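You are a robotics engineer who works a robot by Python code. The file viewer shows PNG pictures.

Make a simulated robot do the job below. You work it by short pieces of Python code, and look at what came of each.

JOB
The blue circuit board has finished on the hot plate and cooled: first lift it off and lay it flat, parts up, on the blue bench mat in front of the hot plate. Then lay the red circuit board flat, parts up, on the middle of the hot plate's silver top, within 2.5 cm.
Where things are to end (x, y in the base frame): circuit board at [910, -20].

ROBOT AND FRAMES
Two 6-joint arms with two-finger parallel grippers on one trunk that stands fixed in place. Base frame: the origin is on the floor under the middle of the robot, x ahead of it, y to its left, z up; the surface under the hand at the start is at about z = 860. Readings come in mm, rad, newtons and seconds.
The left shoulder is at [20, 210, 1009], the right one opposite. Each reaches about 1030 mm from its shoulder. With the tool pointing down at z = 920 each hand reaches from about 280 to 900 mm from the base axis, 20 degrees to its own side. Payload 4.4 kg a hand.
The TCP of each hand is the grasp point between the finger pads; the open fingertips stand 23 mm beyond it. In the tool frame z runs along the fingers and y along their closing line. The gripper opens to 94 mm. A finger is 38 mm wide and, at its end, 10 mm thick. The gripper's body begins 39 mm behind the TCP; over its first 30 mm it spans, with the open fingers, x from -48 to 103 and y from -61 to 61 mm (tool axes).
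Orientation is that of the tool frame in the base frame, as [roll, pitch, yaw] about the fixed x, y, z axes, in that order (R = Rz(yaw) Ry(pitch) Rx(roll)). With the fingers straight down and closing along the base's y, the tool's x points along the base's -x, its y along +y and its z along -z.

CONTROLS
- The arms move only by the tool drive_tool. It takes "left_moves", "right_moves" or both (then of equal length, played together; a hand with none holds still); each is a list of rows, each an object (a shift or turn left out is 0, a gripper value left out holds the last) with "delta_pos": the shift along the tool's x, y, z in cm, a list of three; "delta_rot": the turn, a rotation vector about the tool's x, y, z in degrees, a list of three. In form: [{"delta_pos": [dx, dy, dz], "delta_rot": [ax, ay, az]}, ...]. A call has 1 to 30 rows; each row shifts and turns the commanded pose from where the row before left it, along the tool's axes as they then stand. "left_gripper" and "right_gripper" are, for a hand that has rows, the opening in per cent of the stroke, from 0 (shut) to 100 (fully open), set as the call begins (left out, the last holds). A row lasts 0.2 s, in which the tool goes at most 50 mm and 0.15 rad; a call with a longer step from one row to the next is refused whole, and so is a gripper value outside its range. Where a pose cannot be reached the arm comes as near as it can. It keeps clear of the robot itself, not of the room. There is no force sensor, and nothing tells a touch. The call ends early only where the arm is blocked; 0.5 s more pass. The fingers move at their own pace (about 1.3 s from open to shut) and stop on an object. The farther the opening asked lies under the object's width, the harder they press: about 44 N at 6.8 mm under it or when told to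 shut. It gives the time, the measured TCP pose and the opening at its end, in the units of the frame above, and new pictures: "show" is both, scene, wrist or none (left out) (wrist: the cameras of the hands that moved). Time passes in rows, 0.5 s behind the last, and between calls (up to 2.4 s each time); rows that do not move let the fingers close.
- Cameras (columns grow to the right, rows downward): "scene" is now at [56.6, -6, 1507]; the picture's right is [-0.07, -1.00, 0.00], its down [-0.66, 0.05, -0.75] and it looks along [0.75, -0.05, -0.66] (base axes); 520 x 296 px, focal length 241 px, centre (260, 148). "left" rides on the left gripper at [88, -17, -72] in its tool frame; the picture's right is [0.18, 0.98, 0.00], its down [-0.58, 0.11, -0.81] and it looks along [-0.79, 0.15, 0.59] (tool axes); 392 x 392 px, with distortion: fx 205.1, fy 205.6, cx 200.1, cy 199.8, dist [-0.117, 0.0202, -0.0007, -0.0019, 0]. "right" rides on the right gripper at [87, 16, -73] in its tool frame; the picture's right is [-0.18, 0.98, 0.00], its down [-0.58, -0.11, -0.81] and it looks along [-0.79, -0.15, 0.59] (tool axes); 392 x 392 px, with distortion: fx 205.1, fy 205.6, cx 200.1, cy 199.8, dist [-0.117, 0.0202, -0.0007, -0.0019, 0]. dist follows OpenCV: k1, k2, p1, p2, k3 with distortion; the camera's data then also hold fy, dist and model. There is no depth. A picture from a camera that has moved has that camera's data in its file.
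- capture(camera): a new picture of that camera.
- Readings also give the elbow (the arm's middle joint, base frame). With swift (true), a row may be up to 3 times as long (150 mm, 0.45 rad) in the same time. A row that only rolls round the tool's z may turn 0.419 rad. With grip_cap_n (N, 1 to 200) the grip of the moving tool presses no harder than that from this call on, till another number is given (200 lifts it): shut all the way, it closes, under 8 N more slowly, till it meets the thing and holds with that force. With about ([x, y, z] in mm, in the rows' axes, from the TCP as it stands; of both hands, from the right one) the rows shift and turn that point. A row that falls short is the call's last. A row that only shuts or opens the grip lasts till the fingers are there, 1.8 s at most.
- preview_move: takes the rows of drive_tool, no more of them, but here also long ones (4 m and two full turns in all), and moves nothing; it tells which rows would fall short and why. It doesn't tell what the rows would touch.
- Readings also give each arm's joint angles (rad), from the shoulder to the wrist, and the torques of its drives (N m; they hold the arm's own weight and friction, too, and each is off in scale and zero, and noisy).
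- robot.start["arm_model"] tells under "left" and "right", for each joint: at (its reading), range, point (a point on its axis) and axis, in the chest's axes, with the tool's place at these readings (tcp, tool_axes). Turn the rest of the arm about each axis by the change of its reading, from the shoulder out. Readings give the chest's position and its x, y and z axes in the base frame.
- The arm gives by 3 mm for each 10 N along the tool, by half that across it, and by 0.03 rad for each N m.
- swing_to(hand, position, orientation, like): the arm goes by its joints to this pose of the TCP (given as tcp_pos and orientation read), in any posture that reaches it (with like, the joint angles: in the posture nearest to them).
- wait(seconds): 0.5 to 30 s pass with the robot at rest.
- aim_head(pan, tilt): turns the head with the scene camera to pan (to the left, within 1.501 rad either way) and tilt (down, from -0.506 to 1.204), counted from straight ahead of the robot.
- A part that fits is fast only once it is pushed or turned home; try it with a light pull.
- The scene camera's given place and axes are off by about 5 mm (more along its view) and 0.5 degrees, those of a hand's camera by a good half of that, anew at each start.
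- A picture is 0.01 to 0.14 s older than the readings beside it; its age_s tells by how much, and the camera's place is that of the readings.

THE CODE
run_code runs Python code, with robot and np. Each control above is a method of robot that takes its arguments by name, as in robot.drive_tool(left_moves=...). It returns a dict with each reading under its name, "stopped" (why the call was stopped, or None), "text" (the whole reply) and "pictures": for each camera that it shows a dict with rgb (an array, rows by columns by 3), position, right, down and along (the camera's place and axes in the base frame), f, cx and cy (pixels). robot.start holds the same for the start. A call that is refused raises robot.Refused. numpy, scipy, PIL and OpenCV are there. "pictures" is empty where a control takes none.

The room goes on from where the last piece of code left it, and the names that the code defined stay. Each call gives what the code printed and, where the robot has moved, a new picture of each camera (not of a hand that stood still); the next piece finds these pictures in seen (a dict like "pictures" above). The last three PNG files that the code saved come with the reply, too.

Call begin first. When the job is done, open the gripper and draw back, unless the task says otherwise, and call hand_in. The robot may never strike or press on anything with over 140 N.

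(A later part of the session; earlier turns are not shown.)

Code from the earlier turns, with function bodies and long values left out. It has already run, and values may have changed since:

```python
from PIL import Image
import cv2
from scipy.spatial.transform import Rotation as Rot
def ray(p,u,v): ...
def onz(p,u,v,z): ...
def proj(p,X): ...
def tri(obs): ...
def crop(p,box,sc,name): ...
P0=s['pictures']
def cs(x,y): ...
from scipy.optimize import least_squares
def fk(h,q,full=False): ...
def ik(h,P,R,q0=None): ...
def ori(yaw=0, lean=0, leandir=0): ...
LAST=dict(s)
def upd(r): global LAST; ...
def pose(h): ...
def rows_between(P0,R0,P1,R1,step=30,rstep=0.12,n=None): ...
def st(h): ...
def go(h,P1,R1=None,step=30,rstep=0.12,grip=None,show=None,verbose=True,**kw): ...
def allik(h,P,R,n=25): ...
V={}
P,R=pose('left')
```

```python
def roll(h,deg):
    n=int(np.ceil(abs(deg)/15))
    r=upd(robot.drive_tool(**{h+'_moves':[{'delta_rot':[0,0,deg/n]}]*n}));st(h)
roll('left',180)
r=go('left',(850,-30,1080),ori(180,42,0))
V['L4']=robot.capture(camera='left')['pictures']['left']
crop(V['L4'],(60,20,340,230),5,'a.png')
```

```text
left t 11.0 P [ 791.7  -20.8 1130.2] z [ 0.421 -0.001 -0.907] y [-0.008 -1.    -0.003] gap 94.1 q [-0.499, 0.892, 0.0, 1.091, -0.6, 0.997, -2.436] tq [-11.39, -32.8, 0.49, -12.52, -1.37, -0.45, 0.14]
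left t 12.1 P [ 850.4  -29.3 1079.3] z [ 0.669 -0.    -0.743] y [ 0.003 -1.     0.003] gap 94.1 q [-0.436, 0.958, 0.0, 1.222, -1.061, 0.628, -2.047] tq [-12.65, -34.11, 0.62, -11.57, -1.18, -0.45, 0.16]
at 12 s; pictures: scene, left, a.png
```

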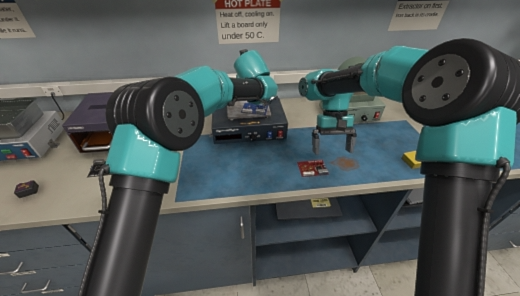

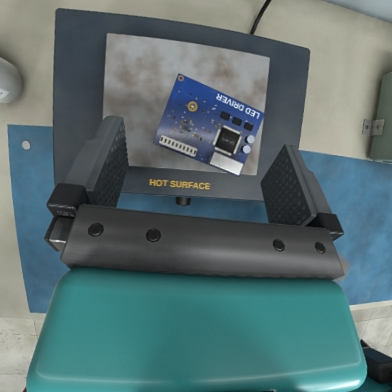

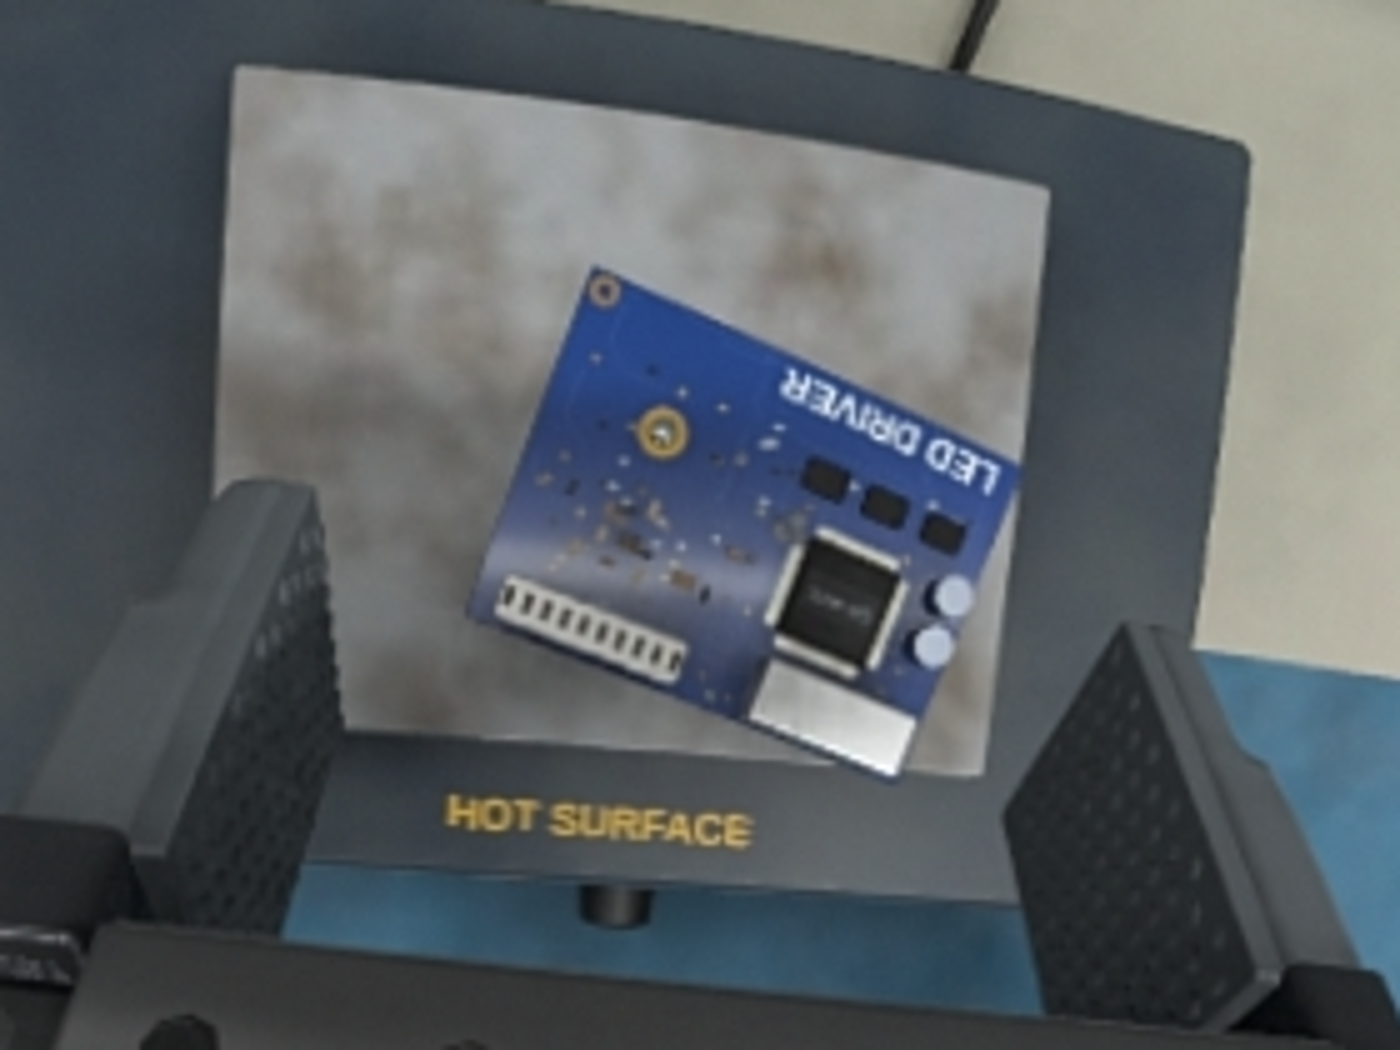

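```python
def c5(k,x,y): return (V[k],60+x/5-.5,20+y/5-.5)
pts={
'b_nr':[c5('L2',358,181),c5('L3',371,594),c5('L4',897,780)],
'b_nl':[c5('L2',772,334),c5('L3',821,727),c5('L4',465,616)],
'b_fl':[c5('L2',660,508),c5('L3',690,877),c5('L4',594,264)],
'b_fr':[c5('L2',326,407),c5('L3',328,792),c5('L4',1022,466)],
'p_nr':[c5('L2',265,180),c5('L4',984,773)],
'p_fl':[c5('L2',866,594),c5('L3',909,937),c5('L4',235,66)],
'p_fr':[c5('L2',362,532),c5('L4',1050,188)],
'screw':[c5('L2',611,433),c5('L3',637,815),c5('L4',663,433)],
'hole':[c5('L2',652,499),c5('L3',682,869),c5('L4',604,291)],
'sil_nr':[c5('L2',368,241),c5('L3',384,664),c5('L4',897,771)],
'sil_nl':[c5('L2',520,294),c5('L3',553,709),c5('L4',750,716)],
'sil_fr':[c5('L2',359,283),c5('L3',372,700),c5('L4',917,716)],
'wh_nr':[c5('L2',587,313),c5('L3',621,726),c5('L4',674,685)],
'wh_nl':[c5('L2',741,371),c5('L3',790,767),c5('L4',494,613)],
'cap1':[c5('L2',362,322),c5('L3',373,729),c5('L4',931,647)],
'cap2':[c5('L2',357,357),c5('L3',367,759),c5('L4',950,596)],
}
X={}
for k,o in pts.items():
    X[k],e=tri(o);print(k,X[k],e)
for a,b in (('b_nr','b_nl'),('b_fr','b_fl'),('b_nr','b_fr'),('b_nl','b_fl'),('p_nr','p_fr'),('p_fr','p_fl')):
    d=X[b]-X[a];print(a,b,np.linalg.norm(d),np.degrees(np.arctan2(d[1],d[0])))
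def c4(k,x,y): return (V[k],x/4-.5,y/4-.5)
def c6(x,y): return (P0['right'],220+x/6-.5,y/6-.5)
for k,o in {'r_nr':[c4('R1',766,613),c6(138,103)],'r_fr':[c4('R1',813,806),c6(190,349)],'r_fl':[c4('R1',1083,762),c6(488,251),c4('L1',150,295)],'r_nl':[c4('R1',1066,556),c4('L1',83,39)]}.items():
    X[k],e=tri(o);print(k,X[k],e,onz(*o[0],862))
```

```text
b_nr [854.18  -87.824 958.816] [array([-1.9,  0.5]), array([ 0.3, -0.3]), array([-1.5, -0.1])]
b_nl [877.053  13.403 958.968] [array([-0.9,  0.2]), array([ 0.4, -0.3]), array([-0.6,  0. ])]
b_fl [954.358  -4.742 958.699] [array([-0.7,  0.4]), array([ 0.1, -0.4]), array([-0.9,  0.1])]
b_fr [ 929.322 -105.656  959.93 ] [array([-1.3,  0.5]), array([ 0.5, -0.3]), array([-1.1, -0. ])]
p_nr [ 858.735 -109.736  956.789] [array([-1.8,  0.3]), array([-1.6, -0.2])]
p_fl [984.909  74.696 955.669] [array([-0.2, -0.2]), array([-0.2,  0.1]), array([-0.7, -0.1])]
p_fr [ 993.712 -103.749  956.021] [array([-0.8,  0.2]), array([-1.2, -0. ])]
screw [921.402 -23.906 960.725] [array([-1.3,  0.3]), array([ 0.7, -0.3]), array([-0.8, -0. ])]
hole [948.898  -7.836 959.681] [array([-0.7,  0.3]), array([ 0.3, -0.3]), array([-0.6,  0. ])]
sil_nr [856.867 -82.646 974.064] [array([-1.6,  0.7]), array([ 0.3, -0.5]), array([-1.4, -0. ])]
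sil_nl [864.111 -48.603 974.555] [array([-1.3,  0.3]), array([ 0.2, -0.3]), array([-1.2, -0. ])]
sil_fr [869.316 -85.882 973.701] [array([-1.3,  0.6]), array([ 0.6, -0.5]), array([-0.8,  0. ])]
wh_nr [868.364 -32.992 972.831] [array([-1.2,  0.5]), array([ 1.1, -0.5]), array([-0.1,  0.1])]
wh_nl [878.006   6.143 971.481] [array([-0.9, -0.2]), array([0.6, 0.1]), array([-0.5, -0.1])]
cap1 [884.708 -87.735 970.073] [array([-1.3,  0.5]), array([ 0.6, -0.4]), array([-0.8,  0. ])]
cap2 [896.201 -90.145 970.524] [array([-1.1,  0.4]), array([ 0.5, -0.3]), array([-0.7,  0. ])]
b_nr b_nl 103.77869908694444 77.26752519720075
b_fr b_fl 103.98100630350545 76.06635411944434
b_nr b_fr 77.23679368680503 -13.35038909923708
b_nl b_fl 79.40706349580707 -13.209124714249606
p_nr p_fr 135.11147259967677 2.5397525120116695
p_fr p_fl 178.662969022602 92.82430837666578
r_nr [ 626.04  -300.639  853.056] [array([0.2, 0.5]), array([-0.2, -0.4])] [ 622.846 -299.22   862.   ]
r_fr [ 700.334 -296.403  855.778] [array([0.1, 0.2]), array([-0.1, -0.1])] [ 696.546 -295.573  862.   ]
r_fl [ 693.09  -195.611  853.368] [array([ 0.3, -1.3]), array([ 0.1, -1.6]), array([-0.6,  3.2])] [ 690.633 -197.863  862.   ]
r_nl [ 616.711 -199.201  852.128] [array([ 0.6, -2.7]), array([-0.3,  3.1])] [ 617.6   -202.076  862.   ]
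at 12 s; pictures: none, as the robot has not moved
```

```python
def corr(p,c):
    Rc=np.stack([p['right'],p['down'],p['along']],1)
    u,_,vt=np.linalg.svd(Rc);Rc=u@vt
    q=dict(p);q['position']=p['position']+Rc@c[:3]
    Rn=Rc@Rot.from_rotvec(c[3:6]).as_matrix()
    q['right'],q['down'],q['along']=Rn.T
    return q
def bundle(pts,camof,extra=None,spx=.35):
    keys=list(pts);views=[]
    for o in pts.values():
        for p,u,v in o:
            if not any(p is w for w in views):views.append(p)
    vi=lambda p:[i for i,w in enumerate(views) if w is p][0]
    cams=['left','right'];nv=len(views)
    x0=np.r_[np.zeros(12+6*nv),np.concatenate([tri(pts[k])[0] for k in keys])]
    sc_=np.array([2,2,2,.004,.004,.004]);sv=np.array([.3,.3,.3,.0015,.0015,.0015])
    def un(x):
        C={c:x[6*i:6*i+6]*sc_ for i,c in enumerate(cams)}
        W=[corr(p,C[camof(p)]+x[12+6*i:18+6*i]*sv) for i,p in enumerate(views)]
        Xs=dict(zip(keys,x[12+6*nv:].reshape(-1,3)))
        return C,W,Xs
    def f(x):
        C,W,Xs=un(x);res=[x[:12+6*nv]]
        for i,p in enumerate(views):
            ob=[(k,u,v) for k in keys for (pp,u,v) in pts[k] if pp is p]
            res.append(((proj(W[i],[Xs[k] for k,_,_ in ob])-np.array([[u,v] for _,u,v in ob]))/spx).ravel())
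        if extra:res.append(extra(Xs))
        return np.concatenate(res)
    r=least_squares(f,x0,loss='soft_l1',f_scale=2)
    C,W,Xs=un(r.x)
    cov=np.linalg.inv(r.jac.T@r.jac);sd=np.sqrt(np.diag(cov))
    print('rms',np.sqrt(np.mean(r.fun**2)),'cam',C,'sd',sd[:6]*sc_,sd[6:12]*sc_)
    return C,Xs,dict(zip(keys,sd[12+6*nv:].reshape(-1,3)))
def camof(p):
    for k,v in V.items():
        if v is p:return 'left' if k[0]=='L' else 'right'
V['R0']=P0['right'];V['L0']=P0['left']
C,X,SD=bundle(pts,camof)
for k in X:print(k,X[k],SD[k])
for a,b in (('b_nr','b_nl'),('b_fr','b_fl'),('b_nr','b_fr'),('b_nl','b_fl'),('p_nr','p_fr'),('p_fr','p_fl'),('sil_nr','sil_nl'),('sil_nl','wh_nr'),('sil_nr','wh_nl')):
    d=X[b]-X[a];print(a,b,np.linalg.norm(d),np.degrees(np.arctan2(d[1],d[0])))
```

```text
rms 0.6309026088836609 cam {'left': array([-0.512,  1.697,  1.671,  0.002,  0.001, -0.004]), 'right': array([-0., -0.,  0.,  0., -0.,  0.])} sd [0.668 1.59  1.611 0.003 0.003 0.004] [2.    2.    2.    0.004 0.004 0.004]
b_nr [853.212 -86.779 963.056] [1.431 0.759 3.038]
b_nl [875.189  12.349 963.119] [1.58  0.537 3.056]
b_fl [950.768  -5.203 963.007] [2.351 0.524 3.259]
b_fr [ 926.697 -104.061  964.36 ] [2.074 0.976 3.149]
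p_nr [ 857.722 -108.404  961.611] [1.477 0.964 3.058]
p_fl [980.271  72.62  959.838] [2.827 1.319 3.469]
p_fr [ 989.024 -101.893  961.573] [2.922 1.188 3.564]
screw [918.604 -24.051 965.029] [1.975 0.435 3.132]
hole [945.398  -8.178 963.986] [2.282 0.504 3.228]
sil_nr [855.812 -81.681 978.061] [1.424 0.695 2.893]
sil_nl [862.767 -48.338 978.5  ] [1.457 0.453 2.89 ]
sil_fr [867.979 -84.847 977.744] [1.515 0.723 2.91 ]
wh_nr [866.865 -33.026 976.802] [1.489 0.434 2.912]
wh_nl [876.096   5.281 975.423] [1.57  0.481 2.948]
cap1 [883.019 -86.608 974.216] [1.64  0.752 2.963]
cap2 [894.241 -88.907 974.684] [1.737 0.787 2.977]
b_nr b_nl 101.53452278512638 77.49914887690798
b_fr b_fl 101.7554375029042 76.31519712231113
b_nr b_fr 75.50161165464566 -13.234278653473032
b_nl b_fl 77.59044997597766 -13.07396018008886
p_nr p_fr 131.46308386867037 2.8391584117279067
p_fr p_fl 174.7401779493234 92.87121479667282
sil_nr sil_nl 34.06388922291015 78.21814268929253
sil_nl wh_nr 15.941125075897236 75.01321397901208
sil_nr wh_nl 89.33510706034652 76.87030927699195
at 12 s; pictures: none, as the robot has not moved
```

```python
def cap(k):
    h='left' if k[0]=='L' else 'right'
    r=robot.capture(camera=h);V[k]=r['pictures'][h];return V[k]
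for k,P,R in (('L5',(850,50,1080),ori(180,42,0)),('L6',(850,-100,1080),ori(180,42,0)),('L7',(850,-45,1035),ori(167,40,-13)),('L8',(780,-30,1060),ori(180,55,0)),('L9',(840,-30,1150),ori(180,40,0))):
    go('left',P,R);cap(k)
W=np.concatenate([np.concatenate([V[k]['rgb'][:240] for k in ks],1) for ks in (('L4','L5','L6'),('L7','L8','L9'))],0)
Image.fromarray(W).save('a.png')
```

```text
left t 13.2 P [ 847.9   47.6 1079.8] z [ 0.671 -0.003 -0.742] y [ 0.002 -1.     0.005] gap 94.1 q [-0.346, 0.866, 0.0, 1.342, -1.098, 0.55, -2.066] tq [-12.77, -31.98, 0.42, -13.42, -1.03, -0.22, 0.15]
left t 14.6 P [ 850.3  -98.7 1079.5] z [ 0.671  0.007 -0.742] y [ 0.004 -1.    -0.006] gap 94.1 q [-0.515, 1.061, 0.0, 1.061, -1.004, 0.721, -2.073] tq [-12.28, -36.4, 0.21, -12.28, -1.4, -0.45, 0.14]
left t 15.6 P [ 849.9  -44.7 1034.7] z [ 0.625 -0.15  -0.766] y [-0.232 -0.973  0.   ] gap 94.1 q [-0.417, 0.991, 0.0, 1.229, -0.887, 0.492, -2.372] tq [-13.54, -34.53, 1.37, -11.73, -1.26, -0.61, 0.01]
left t 16.8 P [ 781.7  -30.1 1058.8] z [ 0.817 -0.    -0.577] y [ 0.001 -1.     0.002] gap 94.1 q [-0.38, 0.81, 0.0, 1.681, -1.99, 0.564, -1.134] tq [-10.98, -30.52, 1.12, -11.21, -0.47, 0.22, 0.05]
left t 18.0 P [ 840.   -28.9 1151.7] z [ 0.643  0.    -0.766] y [-0.003 -1.    -0.003] gap 94.1 q [-0.485, 0.925, 0.0, 1.075, -0.848, 0.787, -2.276] tq [-12.65, -33.53, 0.34, -12.68, -1.32, -0.4, 0.09]
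at 18 s; pictures: scene, left, a.png
```

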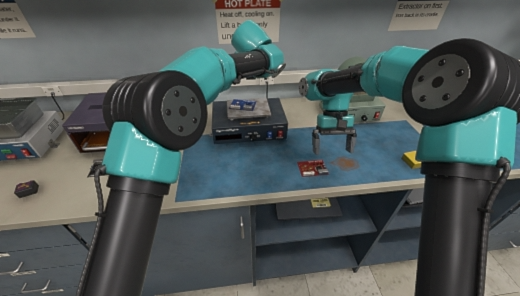

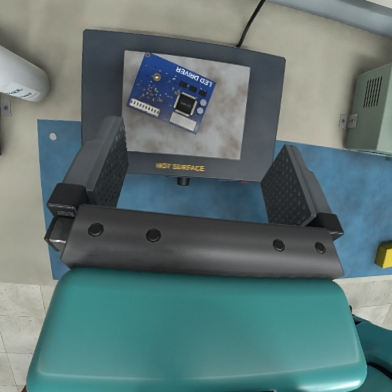

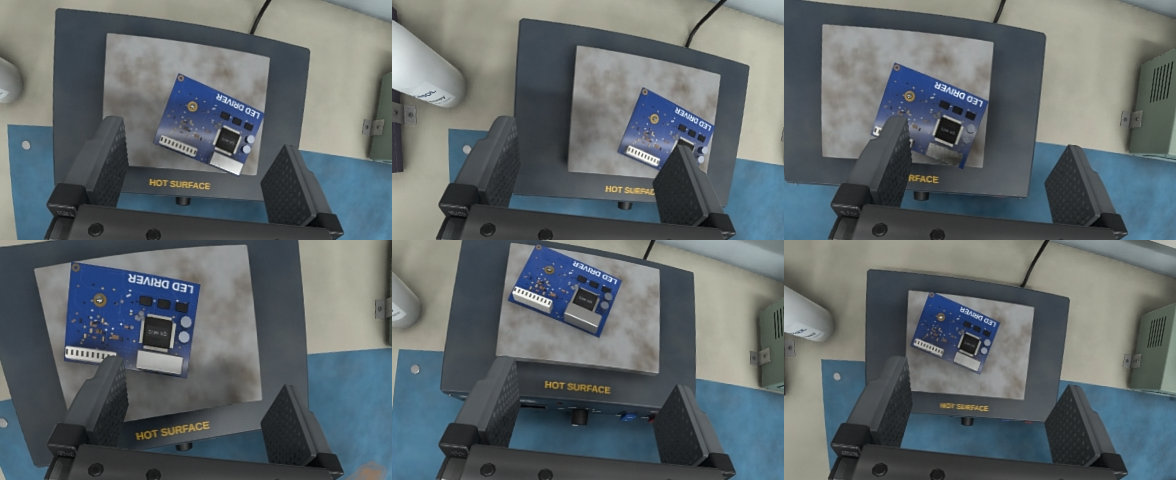

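```python
def rect(p,z,x0,x1,y0,y1,res=.25):
    xs=np.arange(x1,x0,-res);ys=np.arange(y1,y0,-res)
    G=np.stack(np.meshgrid(xs,ys,indexing='ij'),-1).reshape(-1,2)
    uv=proj(p,np.c_[G,np.full(len(G),z)]).reshape(len(xs),len(ys),2).astype(np.float32)
    return cv2.remap(p['rgb'],uv[...,0],uv[...,1],cv2.INTER_CUBIC)
upd(robot.wait(seconds=2));cap('L10')
ims=[rect(corr(V[k],C['left']),963,830,1020,-130,100,.5) for k in ('L4','L6','L7','L8','L9','L10')]
Image.fromarray(np.concatenate([np.concatenate(ims[:3],1),np.concatenate(ims[3:],1)],0)).save('a.png')
S1=robot.capture(camera='scene')['pictures']['scene']
Image.fromarray(np.concatenate([P0['scene']['rgb'][60:200,150:450],S1['rgb'][60:200,150:450]],0)).resize((1200,1120),Image.BICUBIC).save('b.png')
```

```text
at 20 s; pictures: scene, a.png, b.png
```

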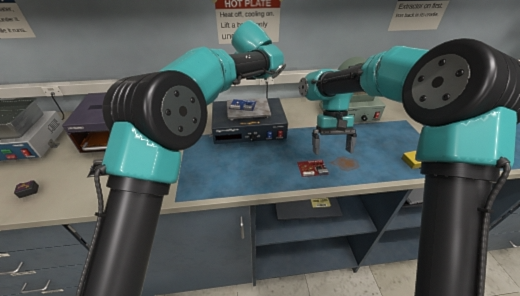

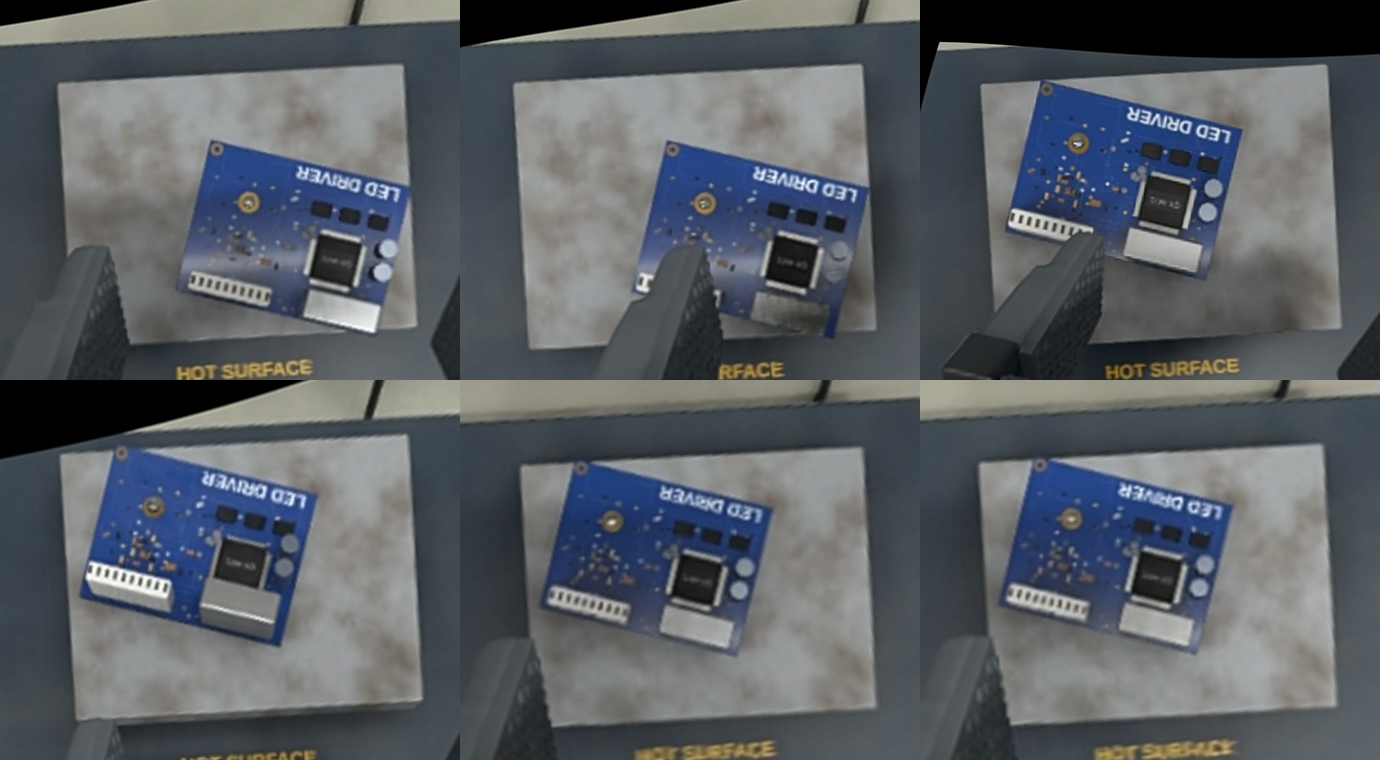

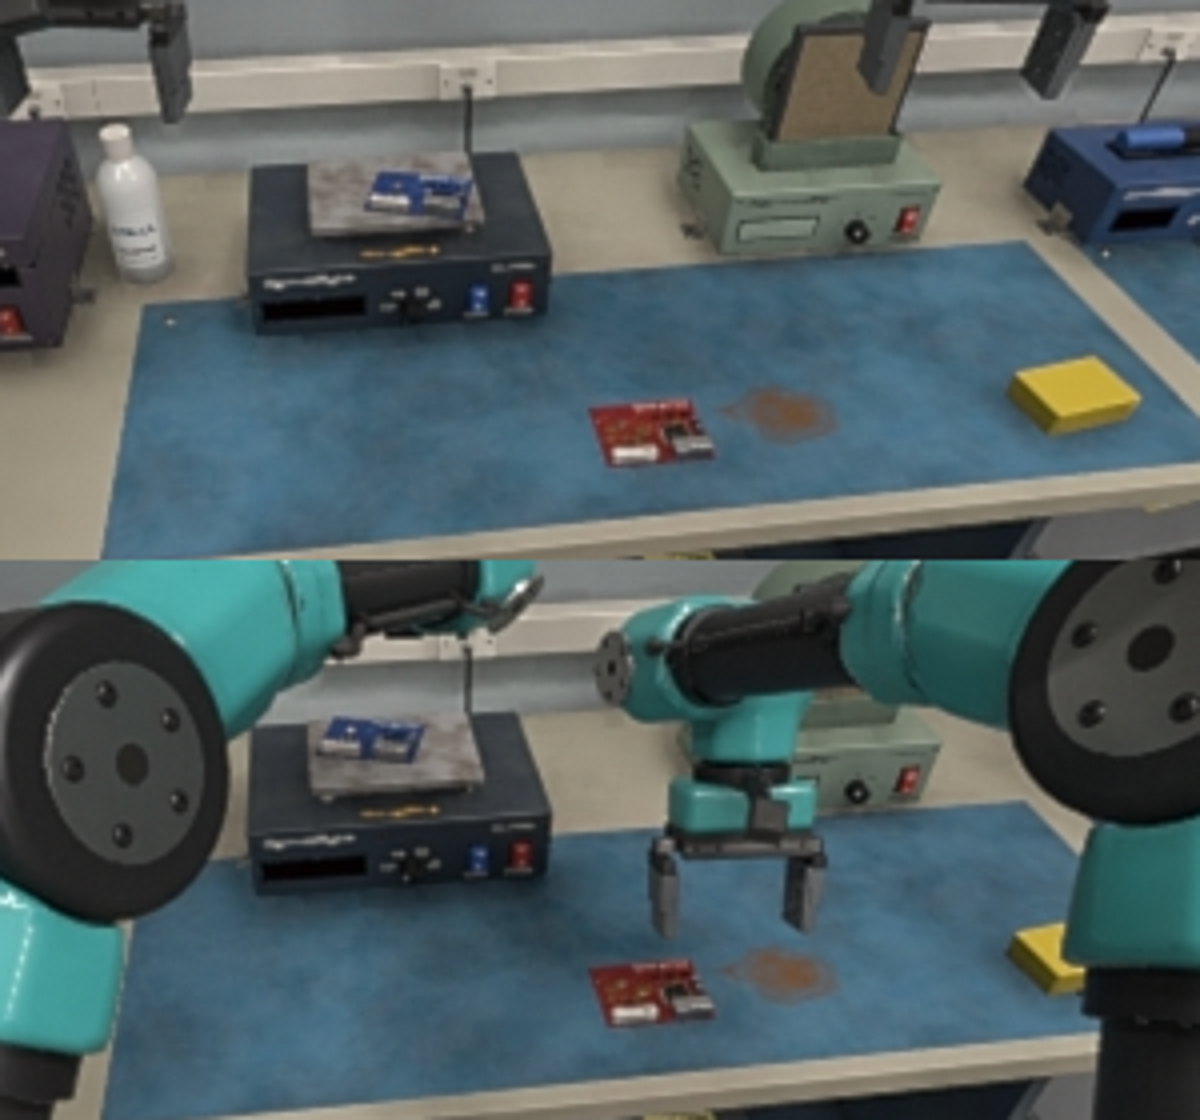

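```python
def match(pref,p,Xp,half=9,srch=6,res=.25):
    # pref,p corrected views; Xp a 3D point seen in pref; returns pixel in p
    x,y,z=Xp
    A=rect(pref,z,x-half,x+half,y-half,y+half,res).astype(np.float32)
    B=rect(p,z,x-half-srch,x+half+srch,y-half-srch,y+half+srch,res).astype(np.float32)
    A=cv2.GaussianBlur(A,(0,0),2);B=cv2.GaussianBlur(B,(0,0),2)
    M=cv2.matchTemplate(B,A,cv2.TM_CCOEFF_NORMED);_,mx,_,(j,i)=cv2.minMaxLoc(M)
    if not(0<i<M.shape[0]-1 and 0<j<M.shape[1]-1):return None,0
    di=.5*(M[i-1,j]-M[i+1,j])/(M[i-1,j]-2*M[i,j]+M[i+1,j]);dj=.5*(M[i,j-1]-M[i,j+1])/(M[i,j-1]-2*M[i,j]+M[i,j+1])
    Xn=np.array([x+srch-(i+di)*res,y+srch-(j+dj)*res,z])
    return proj(p,Xn)[0],mx
def track(name,ref,Xp,ks,store,thr=.8,**kw):
    cv=lambda k:corr(V[k],C['left' if k[0]=='L' else 'right'])
    o=[(V[ref],*proj(cv(ref),Xp)[0])];info=[]
    for k in ks:
        uv,mx=match(cv(ref),cv(k),Xp,**kw);info.append((k,round(mx,2)))
        if mx>thr and 2<uv[0]<390 and 2<uv[1]<390:o.append((V[k],*uv))
    if len(o)>1:store[name]=o
    print(name,info)
def rp(x,y,z=963,k=None):  # pixel in a 0.5mm rect tile -> point
    Xp=np.array([1020-y*.5,100-x*.5,963.])
    if z!=963:
        p=corr(V[k],C['left']);Xp=onz(p,*proj(p,Xp)[0],z)
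    return Xp
pts2=dict(pts)
for n,(x,y,z) in dict(a_led=(385,190,963),a_drv=(320,178,963),a_scr=(249,202,964),a_sm=(240,248,963),a_chip=(335,260,967),a_ic=(350,215,965)).items():
    track(n,'L4',rp(x,y,z,'L4'),['L2','L3','L5','L6'],pts2)
for n,(x,y,z) in dict(hot=(200,372,938),surf=(250,370,938),face=(292,367,938),pfr=(403,66,961),pfl=(58,83,961),pnr=(416,327,961)).items():
    track(n,'L4',rp(x,y,z,'L4'),['L2','L3','L5','L6','L7','L8','L9'],pts2,thr=.85)
for n,(x,y,z) in dict(n_led=(295,133,963),n_drv=(230,118,963),n_scr=(158,143,964),n_sm=(150,188,963),n_chip=(245,203,967),n_ic=(260,158,965),n_hole=(127,90,963)).items():
    track(n,'L7',rp(x,y,z,'L7'),['L8','L9'],pts2)
C,X,SD=bundle(pts2,camof)
for k in X:print(k,X[k],SD[k])
for a,b in (('b_nr','b_nl'),('b_fr','b_fl'),('b_nr','b_fr'),('b_nl','b_fl'),('p_nr','p_fr'),('p_fr','p_fl'),('sil_nr','sil_nl'),('sil_nl','wh_nr'),('sil_nr','wh_nl')):
    d=X[b]-X[a];print(a,b,np.linalg.norm(d),np.degrees(np.arctan2(d[1],d[0])))
```

```text
a_led [('L2', 0.87), ('L3', 0.85), ('L5', 0.97), ('L6', 0.97)]
a_drv [('L2', 0.9), ('L3', 0.85), ('L5', 0.98), ('L6', 0.98)]
a_scr [('L2', 0.82), ('L3', 0.72), ('L5', 0.93), ('L6', 0.97)]
a_sm [('L2', 0.72), ('L3', 0.81), ('L5', 0.9), ('L6', 0.37)]
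a_chip [('L2', 0), ('L3', 0.4), ('L5', 0.6), ('L6', 0.85)]
a_ic [('L2', 0.87), ('L3', 0.85), ('L5', 0.99), ('L6', 0.98)]
hot [('L2', 0.95), ('L3', 0.97), ('L5', 0.97), ('L6', 0), ('L7', 0.95), ('L8', 0.94), ('L9', 0.93)]
surf [('L2', 0.96), ('L3', 0.97), ('L5', 0.95), ('L6', 0), ('L7', 0.91), ('L8', 0.94), ('L9', 0.95)]
face [('L2', 0.96), ('L3', 0.97), ('L5', 0.74), ('L6', 0.98), ('L7', 0.95), ('L8', 0.95), ('L9', 0.95)]
pfr [('L2', 0.77), ('L3', 0), ('L5', 1.0), ('L6', 1.0), ('L7', 0.87), ('L8', 1.0), ('L9', 1.0)]
pfl [('L2', 0), ('L3', 0), ('L5', 0.99), ('L6', 1.0), ('L7', 1.0), ('L8', 0.81), ('L9', 0.99)]
pnr [('L2', 0.94), ('L3', 0), ('L5', 0), ('L6', 0.91), ('L7', 0.98), ('L8', 0.96), ('L9', 0.96)]
n_led [('L8', 0), ('L9', 0.93)]
n_drv [('L8', 0), ('L9', 0.95)]
n_scr [('L8', 0), ('L9', 0.87)]
n_sm [('L8', 0), ('L9', 0.89)]
n_chip [('L8', 0), ('L9', 0.82)]
n_ic [('L8', 0), ('L9', 0.95)]
n_hole [('L8', 0.88), ('L9', 0.94)]
rms 0.6776553699507604 cam {'left': array([-1.762,  5.212, -1.332, -0.002,  0.005, -0.005]), 'right': array([ 0.,  0.,  0.,  0., -0., -0.])} sd [0.56  1.097 1.335 0.003 0.003 0.003] [2.    2.    2.    0.004 0.004 0.004]
b_nr [849.518 -86.168 971.246] [0.882 0.422 1.522]
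b_nl [870.899  11.19  971.23 ] [0.877 0.366 1.516]
b_fl [944.694  -5.8   971.644] [1.031 0.427 1.623]
b_fr [ 921.684 -102.809  972.68 ] [0.999 0.508 1.58 ]
p_nr [ 853.997 -107.45   969.809] [0.905 0.557 1.591]
p_fl [972.764  70.019 968.966] [1.253 0.718 1.801]
p_fr [ 982.404 -100.307  970.453] [1.357 0.746 1.968]
screw [913.465 -24.345 973.343] [0.936 0.382 1.553]
hole [939.498  -8.723 972.543] [1.01  0.418 1.607]
sil_nr [852.126 -81.188 985.835] [0.866 0.386 1.492]
sil_nl [858.91  -48.412 986.217] [0.853 0.325 1.48 ]
sil_fr [864.095 -84.239 985.532] [0.879 0.395 1.495]
wh_nr [862.908 -33.36  984.55 ] [0.855 0.386 1.488]
wh_nl [871.864   4.304 983.229] [0.868 0.361 1.512]
cap1 [878.86  -85.899 982.125] [0.898 0.41  1.507]
cap2 [889.887 -88.105 982.607] [0.914 0.432 1.514]
a_led [919.598 -90.706 972.875] [0.892 0.421 1.518]
a_drv [925.341 -59.124 972.872] [0.885 0.368 1.513]
a_scr [913.313 -24.513 973.884] [0.861 0.335 1.545]
a_sm [891.253 -20.268 973.581] [0.848 0.344 1.526]
a_chip [885.197 -66.079 974.49 ] [0.858 0.408 2.225]
a_ic [907.271 -73.575 973.577] [0.862 0.366 1.501]
hot [827.845   0.12  950.009] [0.806 0.344 1.493]
surf [828.942 -26.968 950.011] [0.8   0.326 1.497]
face [830.543 -49.419 950.072] [0.804 0.332 1.5  ]
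pfr [ 981.38  -100.427  970.032] [1.054 0.583 1.627]
pfl [971.077  68.328 972.395] [1.04  0.595 1.693]
pnr [ 852.784 -107.158  970.517] [0.831 0.421 1.482]
n_led [953.213 -45.644 959.706] [2.175 0.677 5.096]
n_drv [960.503 -12.136 960.44 ] [1.875 0.526 3.995]
n_scr [946.949  24.346 962.172] [1.44  0.833 3.296]
n_sm [924.278  28.621 961.411] [1.29  0.975 3.674]
n_chip [921.461 -19.209 941.772] [1.959 0.463 7.513]
n_ic [943.065 -27.591 951.966] [2.163 0.439 5.875]
n_hole [969.761  38.313 969.641] [1.187 0.678 1.922]
b_nr b_nl 99.67842494907059 77.61359036018115
b_fr b_fl 99.70561198417526 76.65624026396874
b_nr b_fr 74.07363993983303 -12.985004888081919
b_nl b_fl 75.7265242584092 -12.965866599837454
p_nr p_fr 128.60705561645656 3.1837716441244717
p_fr p_fl 170.6050041068622 93.23908872587103
sil_nr sil_nl 33.47312424673932 78.30717746629647
sil_nl wh_nr 15.662625955363987 75.12468366912049
sil_nr wh_nl 87.77964927923024 77.00020658871962
at 20 s; pictures: none, as the robot has not moved
```

```python
cv=lambda k:corr(V[k],C['left' if k[0]=='L' else 'right'])
for n in [k for k in pts2 if k.startswith('n_')]:
    o=pts2[n][0];z={'n_scr':973.5,'n_chip':975,'n_ic':974}.get(n,972)
    track(n,'L7',onz(cv('L7'),o[1],o[2],z),['L8','L9'],pts2)
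C,X,SD=bundle(pts2,camof)
for k in X:
    if k[:2] in('n_','p_','b_'):print(k,X[k],SD[k])
def grid(im,x0,x1,y0,y1,res,stp=10):
    im=im.copy()
    for x in np.arange(np.ceil(x0/stp)*stp,x1,stp):
        i=int(round((x1-x)/res));cv2.line(im,(0,i),(14,i),(255,255,0),1);cv2.putText(im,str(int(x)),(16,i+4),0,.45,(255,255,0),1)
    for y in np.arange(np.ceil(y0/stp)*stp,y1,stp):
        j=int(round((y1-y)/res));cv2.line(im,(j,0),(j,14),(255,255,0),1);cv2.putText(im,str(int(y)),(j-12,28),0,.45,(255,255,0),1)
    return im
b=(860,990,-80,80)
Image.fromarray(grid(rect(cv('L7'),986,*b,.125),*b,.125)).save('a.png')
Image.fromarray(grid(rect(cv('L8'),986,*b,.125),*b,.125)).save('b.png')
```

```text
n_led [('L8', 0.97), ('L9', 0.94)]
n_drv [('L8', 0.97), ('L9', 0.95)]
n_scr [('L8', 0.91), ('L9', 0.87)]
n_sm [('L8', 0.87), ('L9', 0.89)]
n_chip [('L8', 0.67), ('L9', 0.8)]
n_ic [('L8', 0.93), ('L9', 0.96)]
n_hole [('L8', 0.89), ('L9', 0.94)]
rms 0.8334093843819704 cam {'left': array([-1.852,  5.662, -2.855, -0.004,  0.006, -0.005]), 'right': array([ 0.,  0., -0.,  0.,  0.,  0.])} sd [0.582 1.175 1.498 0.003 0.003 0.003] [2.    2.    2.    0.004 0.004 0.004]
b_nr [848.913 -86.264 972.236] [0.945 0.429 1.645]
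b_nl [870.359  11.33  972.224] [0.936 0.372 1.638]
b_fl [944.238  -5.675 972.822] [1.084 0.429 1.753]
b_fr [ 921.266 -102.894  973.751] [1.05  0.518 1.707]
p_nr [ 853.405 -107.585  970.829] [0.966 0.573 1.709]
p_fl [972.193  70.181 970.3  ] [1.306 0.726 1.926]
p_fr [ 981.945 -100.272  971.746] [1.406 0.752 2.092]
n_led [947.557 -43.757 974.134] [1.098 0.492 1.922]
n_drv [954.873 -12.408 973.797] [1.139 0.462 1.95 ]
n_scr [942.318  22.088 974.792] [1.091 0.516 1.908]
n_sm [920.523  25.874 975.375] [1.015 0.508 1.865]
n_chip [918.373 -19.277 954.228] [1.87  0.447 7.1  ]
n_ic [935.347 -26.845 974.626] [1.062 0.448 1.915]
n_hole [969.763  38.642 969.962] [1.279 0.637 1.99 ]
at 20 s; pictures: a.png, b.png
```

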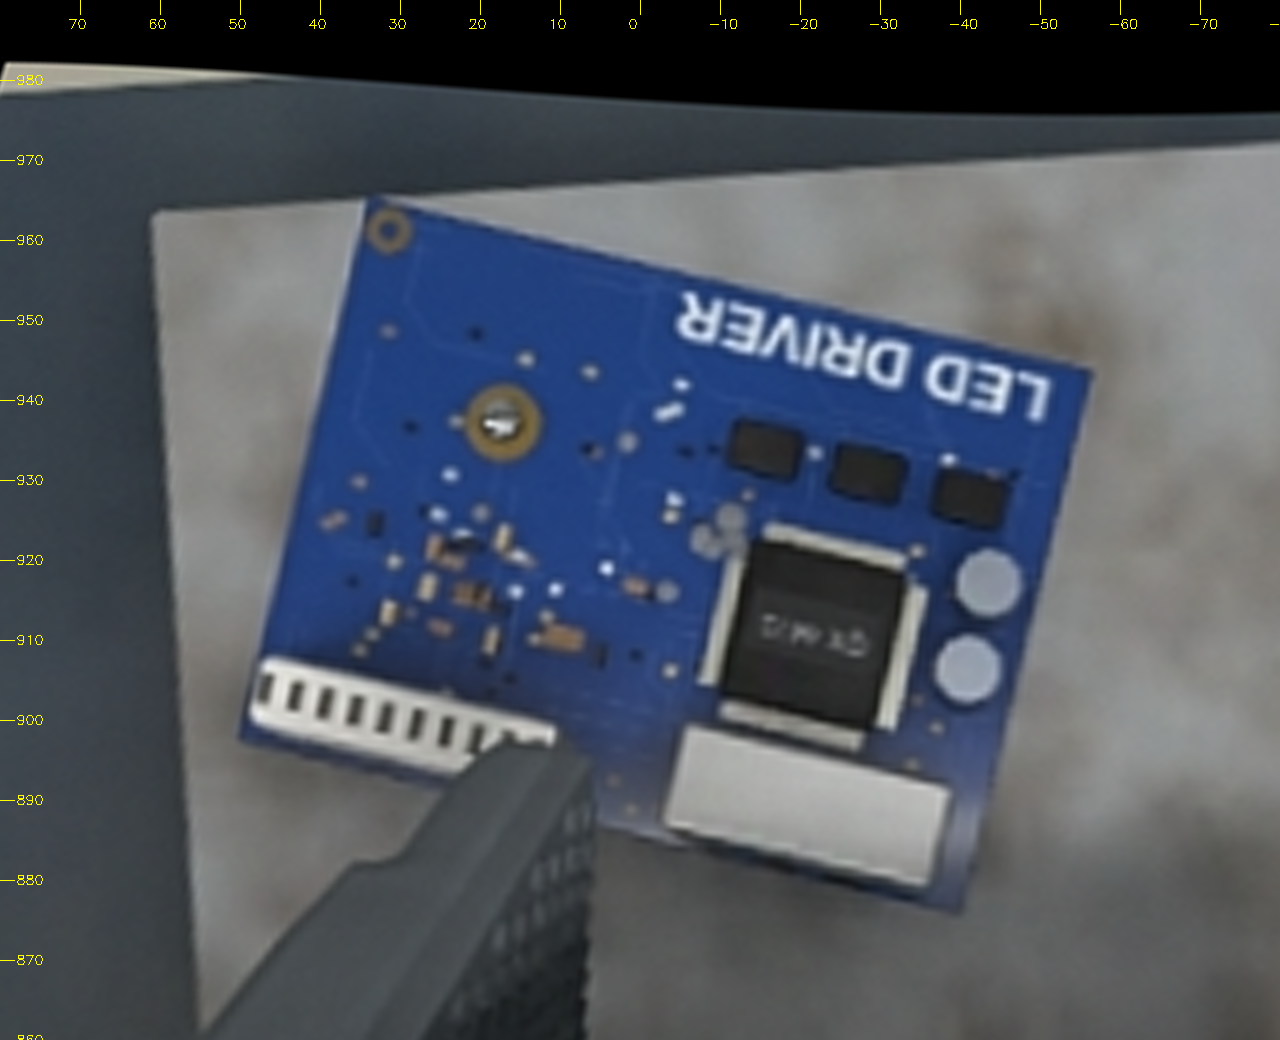

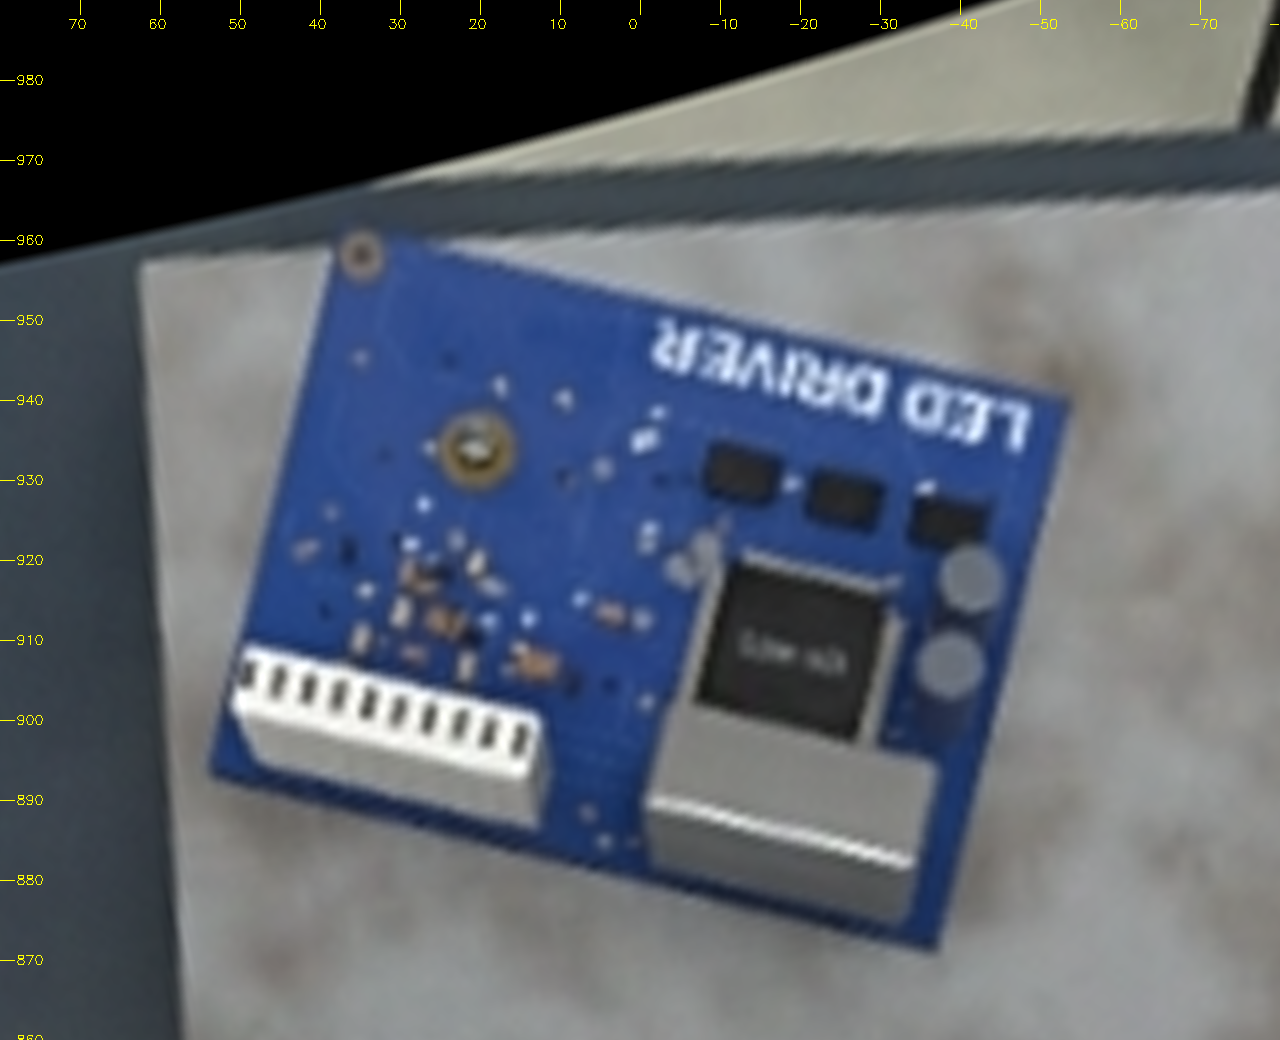

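```python
for n in [k for k in pts2 if k.startswith('n_')]: del pts2[n]
C,X,SD=bundle(pts2,camof)
print(X['p_nr'],X['b_nr'],X['sil_nr'])
def tool2w(h,pt,LP=None):
    P,R=pose(h);return P+np.atleast_2d(pt)@R.T
for cc in (np.zeros(6),C['left']):
    print(proj(corr(V['L10'],cc),tool2w('left',[[19,-47,23],[19,47,23],[-19,-47,23],[-19,47,23]])))
crop(V['L10'],(40,100,350,240),5,'b.png')
go('right',(700,-260,1080),ori(45,10,45))
go('right',(770,-200,1040),ori(55,15,55));cap('R2')
go('left',(880,-17,1050),ori(167,38,-13));cap('L11');cap('R3')
b=(860,990,-80,80)
Image.fromarray(grid(rect(cv('L11'),986,*b,.125),*b,.125)).save('a.png')
```

```text
rms 0.5958092352943071 cam {'left': array([-1.684,  5.126, -0.936, -0.001,  0.005, -0.005]), 'right': array([ 0.,  0.,  0.,  0., -0., -0.])} sd [0.553 1.076 1.301 0.003 0.003 0.003] [2.    2.    2.    0.004 0.004 0.004]
[ 854.146 -107.427  969.464] [849.684 -86.15  970.915] [852.284 -81.169 985.523]
[[121.576 125.134]
 [281.596 150.211]
 [127.525 172.853]
 [257.238 188.903]]
[[124.843 115.848]
 [282.686 142.659]
 [129.602 164.951]
 [258.148 182.233]]
right t 22.2 P [ 700.7 -259.5 1080.2] z [ 0.12   0.119 -0.986] y [-0.707  0.707 -0.001] gap 94.1 q [-0.129, 0.599, 0.0, 1.428, -0.279, 1.042, -0.545] tq [-15.21, -18.14, -0.59, -11.21, -1.45, -0.28, -0.09]
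right t 23.5 P [ 770.2 -200.4 1038.1] z [ 0.147  0.218 -0.965] y [-0.817  0.577  0.005] gap 94.1 q [-0.154, 0.791, 0.0, 1.197, -0.173, 1.031, -0.747] tq [-17.59, -21.5, -0.43, -10.86, -1.3, -0.3, 0.1]
left t 24.8 P [ 877.6  -18.6 1049.3] z [ 0.6   -0.136 -0.789] y [-0.217 -0.976  0.003] gap 94.1 q [-0.394, 1.044, 0.0, 1.019, -0.667, 0.625, -2.623] tq [-13.93, -35.4, 1.01, -13.13, -1.14, -0.6, 0.11]
at 25 s; pictures: scene, right, left, b.png, a.png
```

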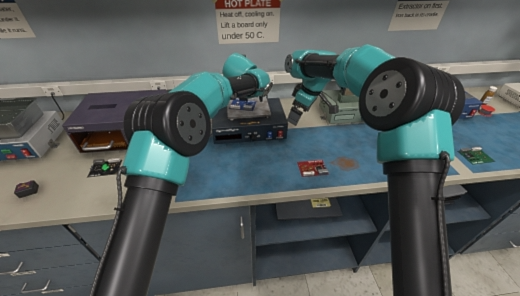

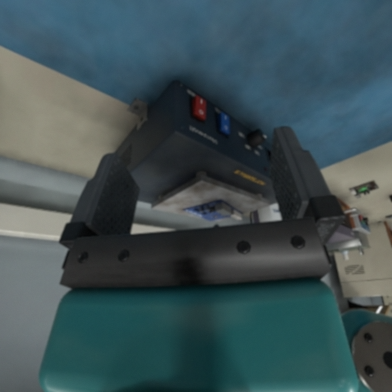

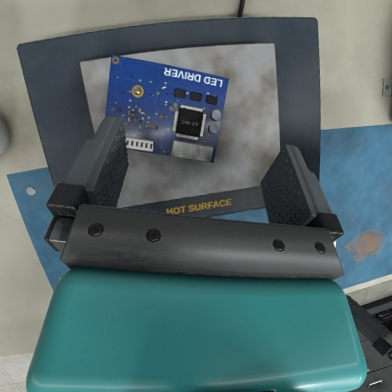

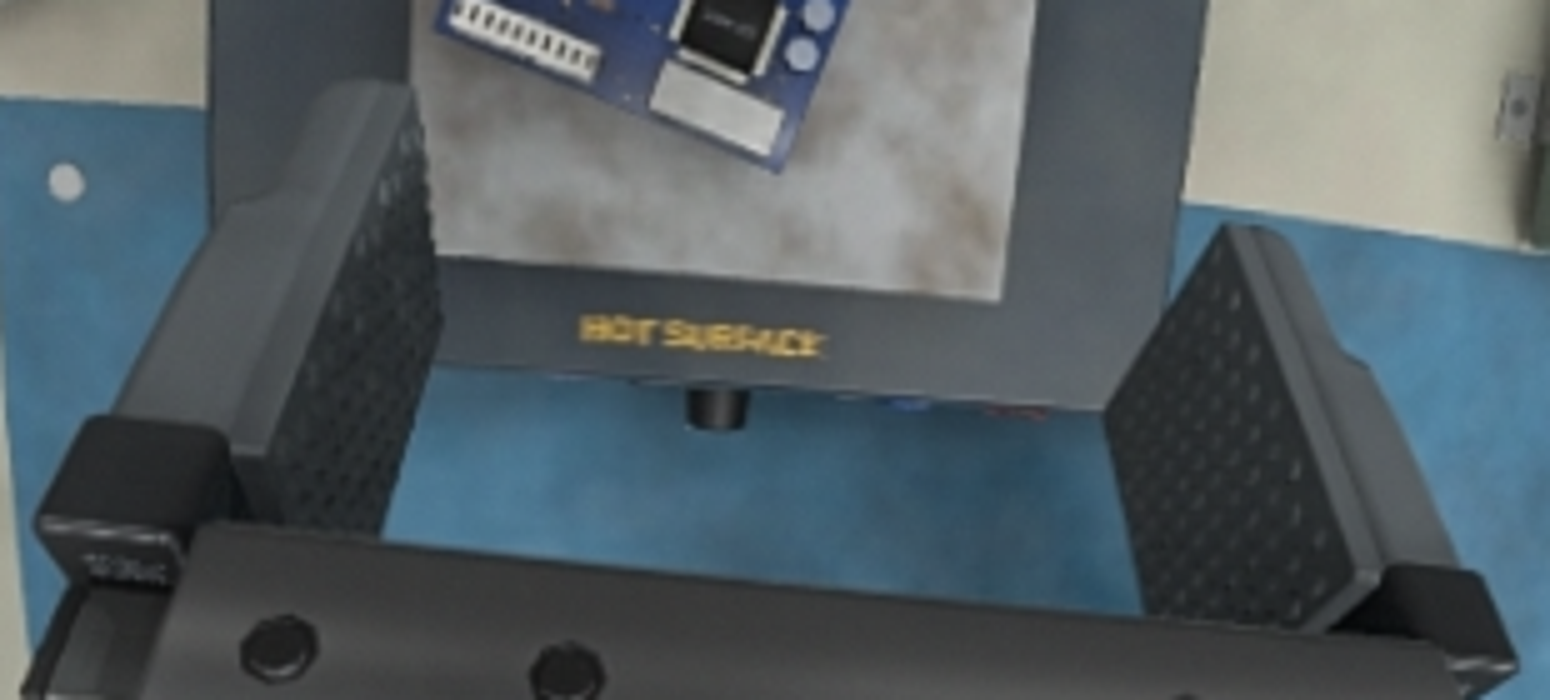

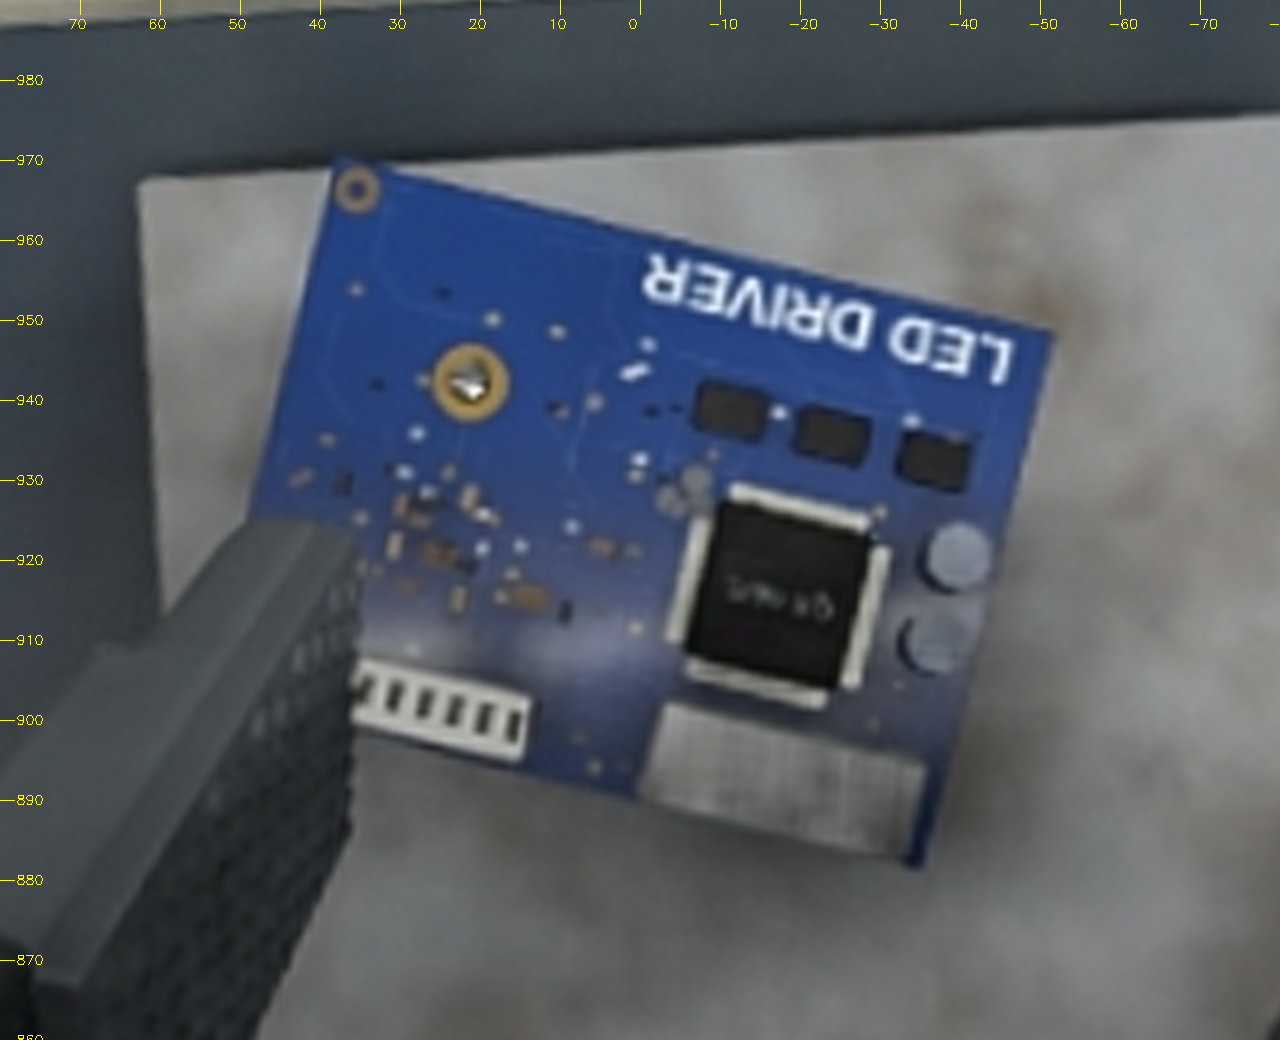

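```python
go('right',(800,-150,1035),ori(58,33,58))
RB=ori(167,35,-13)
go('left',(893.5,-18.6,1030),RB,grip=41.5)
go('left',(893.5,-18.6,1021),RB,step=5)
cap('L12');cap('R4')
crop(V['L12'],(100,40,320,220),6,'a.png');crop(V['R4'],(100,60,320,240),6,'b.png')
```

```text
right t 25.9 P [ 799.8 -149.6 1037.8] z [ 0.289  0.46  -0.84 ] y [-0.849  0.529 -0.002] gap 94.1 q [-0.152, 0.827, 0.0, 1.134, 0.129, 0.869, -0.983] tq [-17.51, -22.33, 0.5, -10.83, -0.82, -0.4, -0.05]
left t 26.9 P [ 892.3  -18.  1028.7] z [ 0.557 -0.134 -0.82 ] y [-0.229 -0.973  0.003] gap 39.4 q [-0.384, 1.131, 0.0, 0.853, -0.56, 0.728, -2.752] tq [-14.61, -38.07, 0.35, -12.03, -1.25, -0.76, 0.11]
left t 27.6 P [ 895.6  -18.4 1022. ] z [ 0.557 -0.134 -0.82 ] y [-0.229 -0.973  0.003] gap 39.4 q [-0.38, 1.141, 0.0, 0.846, -0.56, 0.723, -2.752] tq [-14.03, -36.71, 0.0, -13.42, -1.32, -0.82, 0.1]
at 28 s; pictures: scene, right, left, a.png, b.png
```

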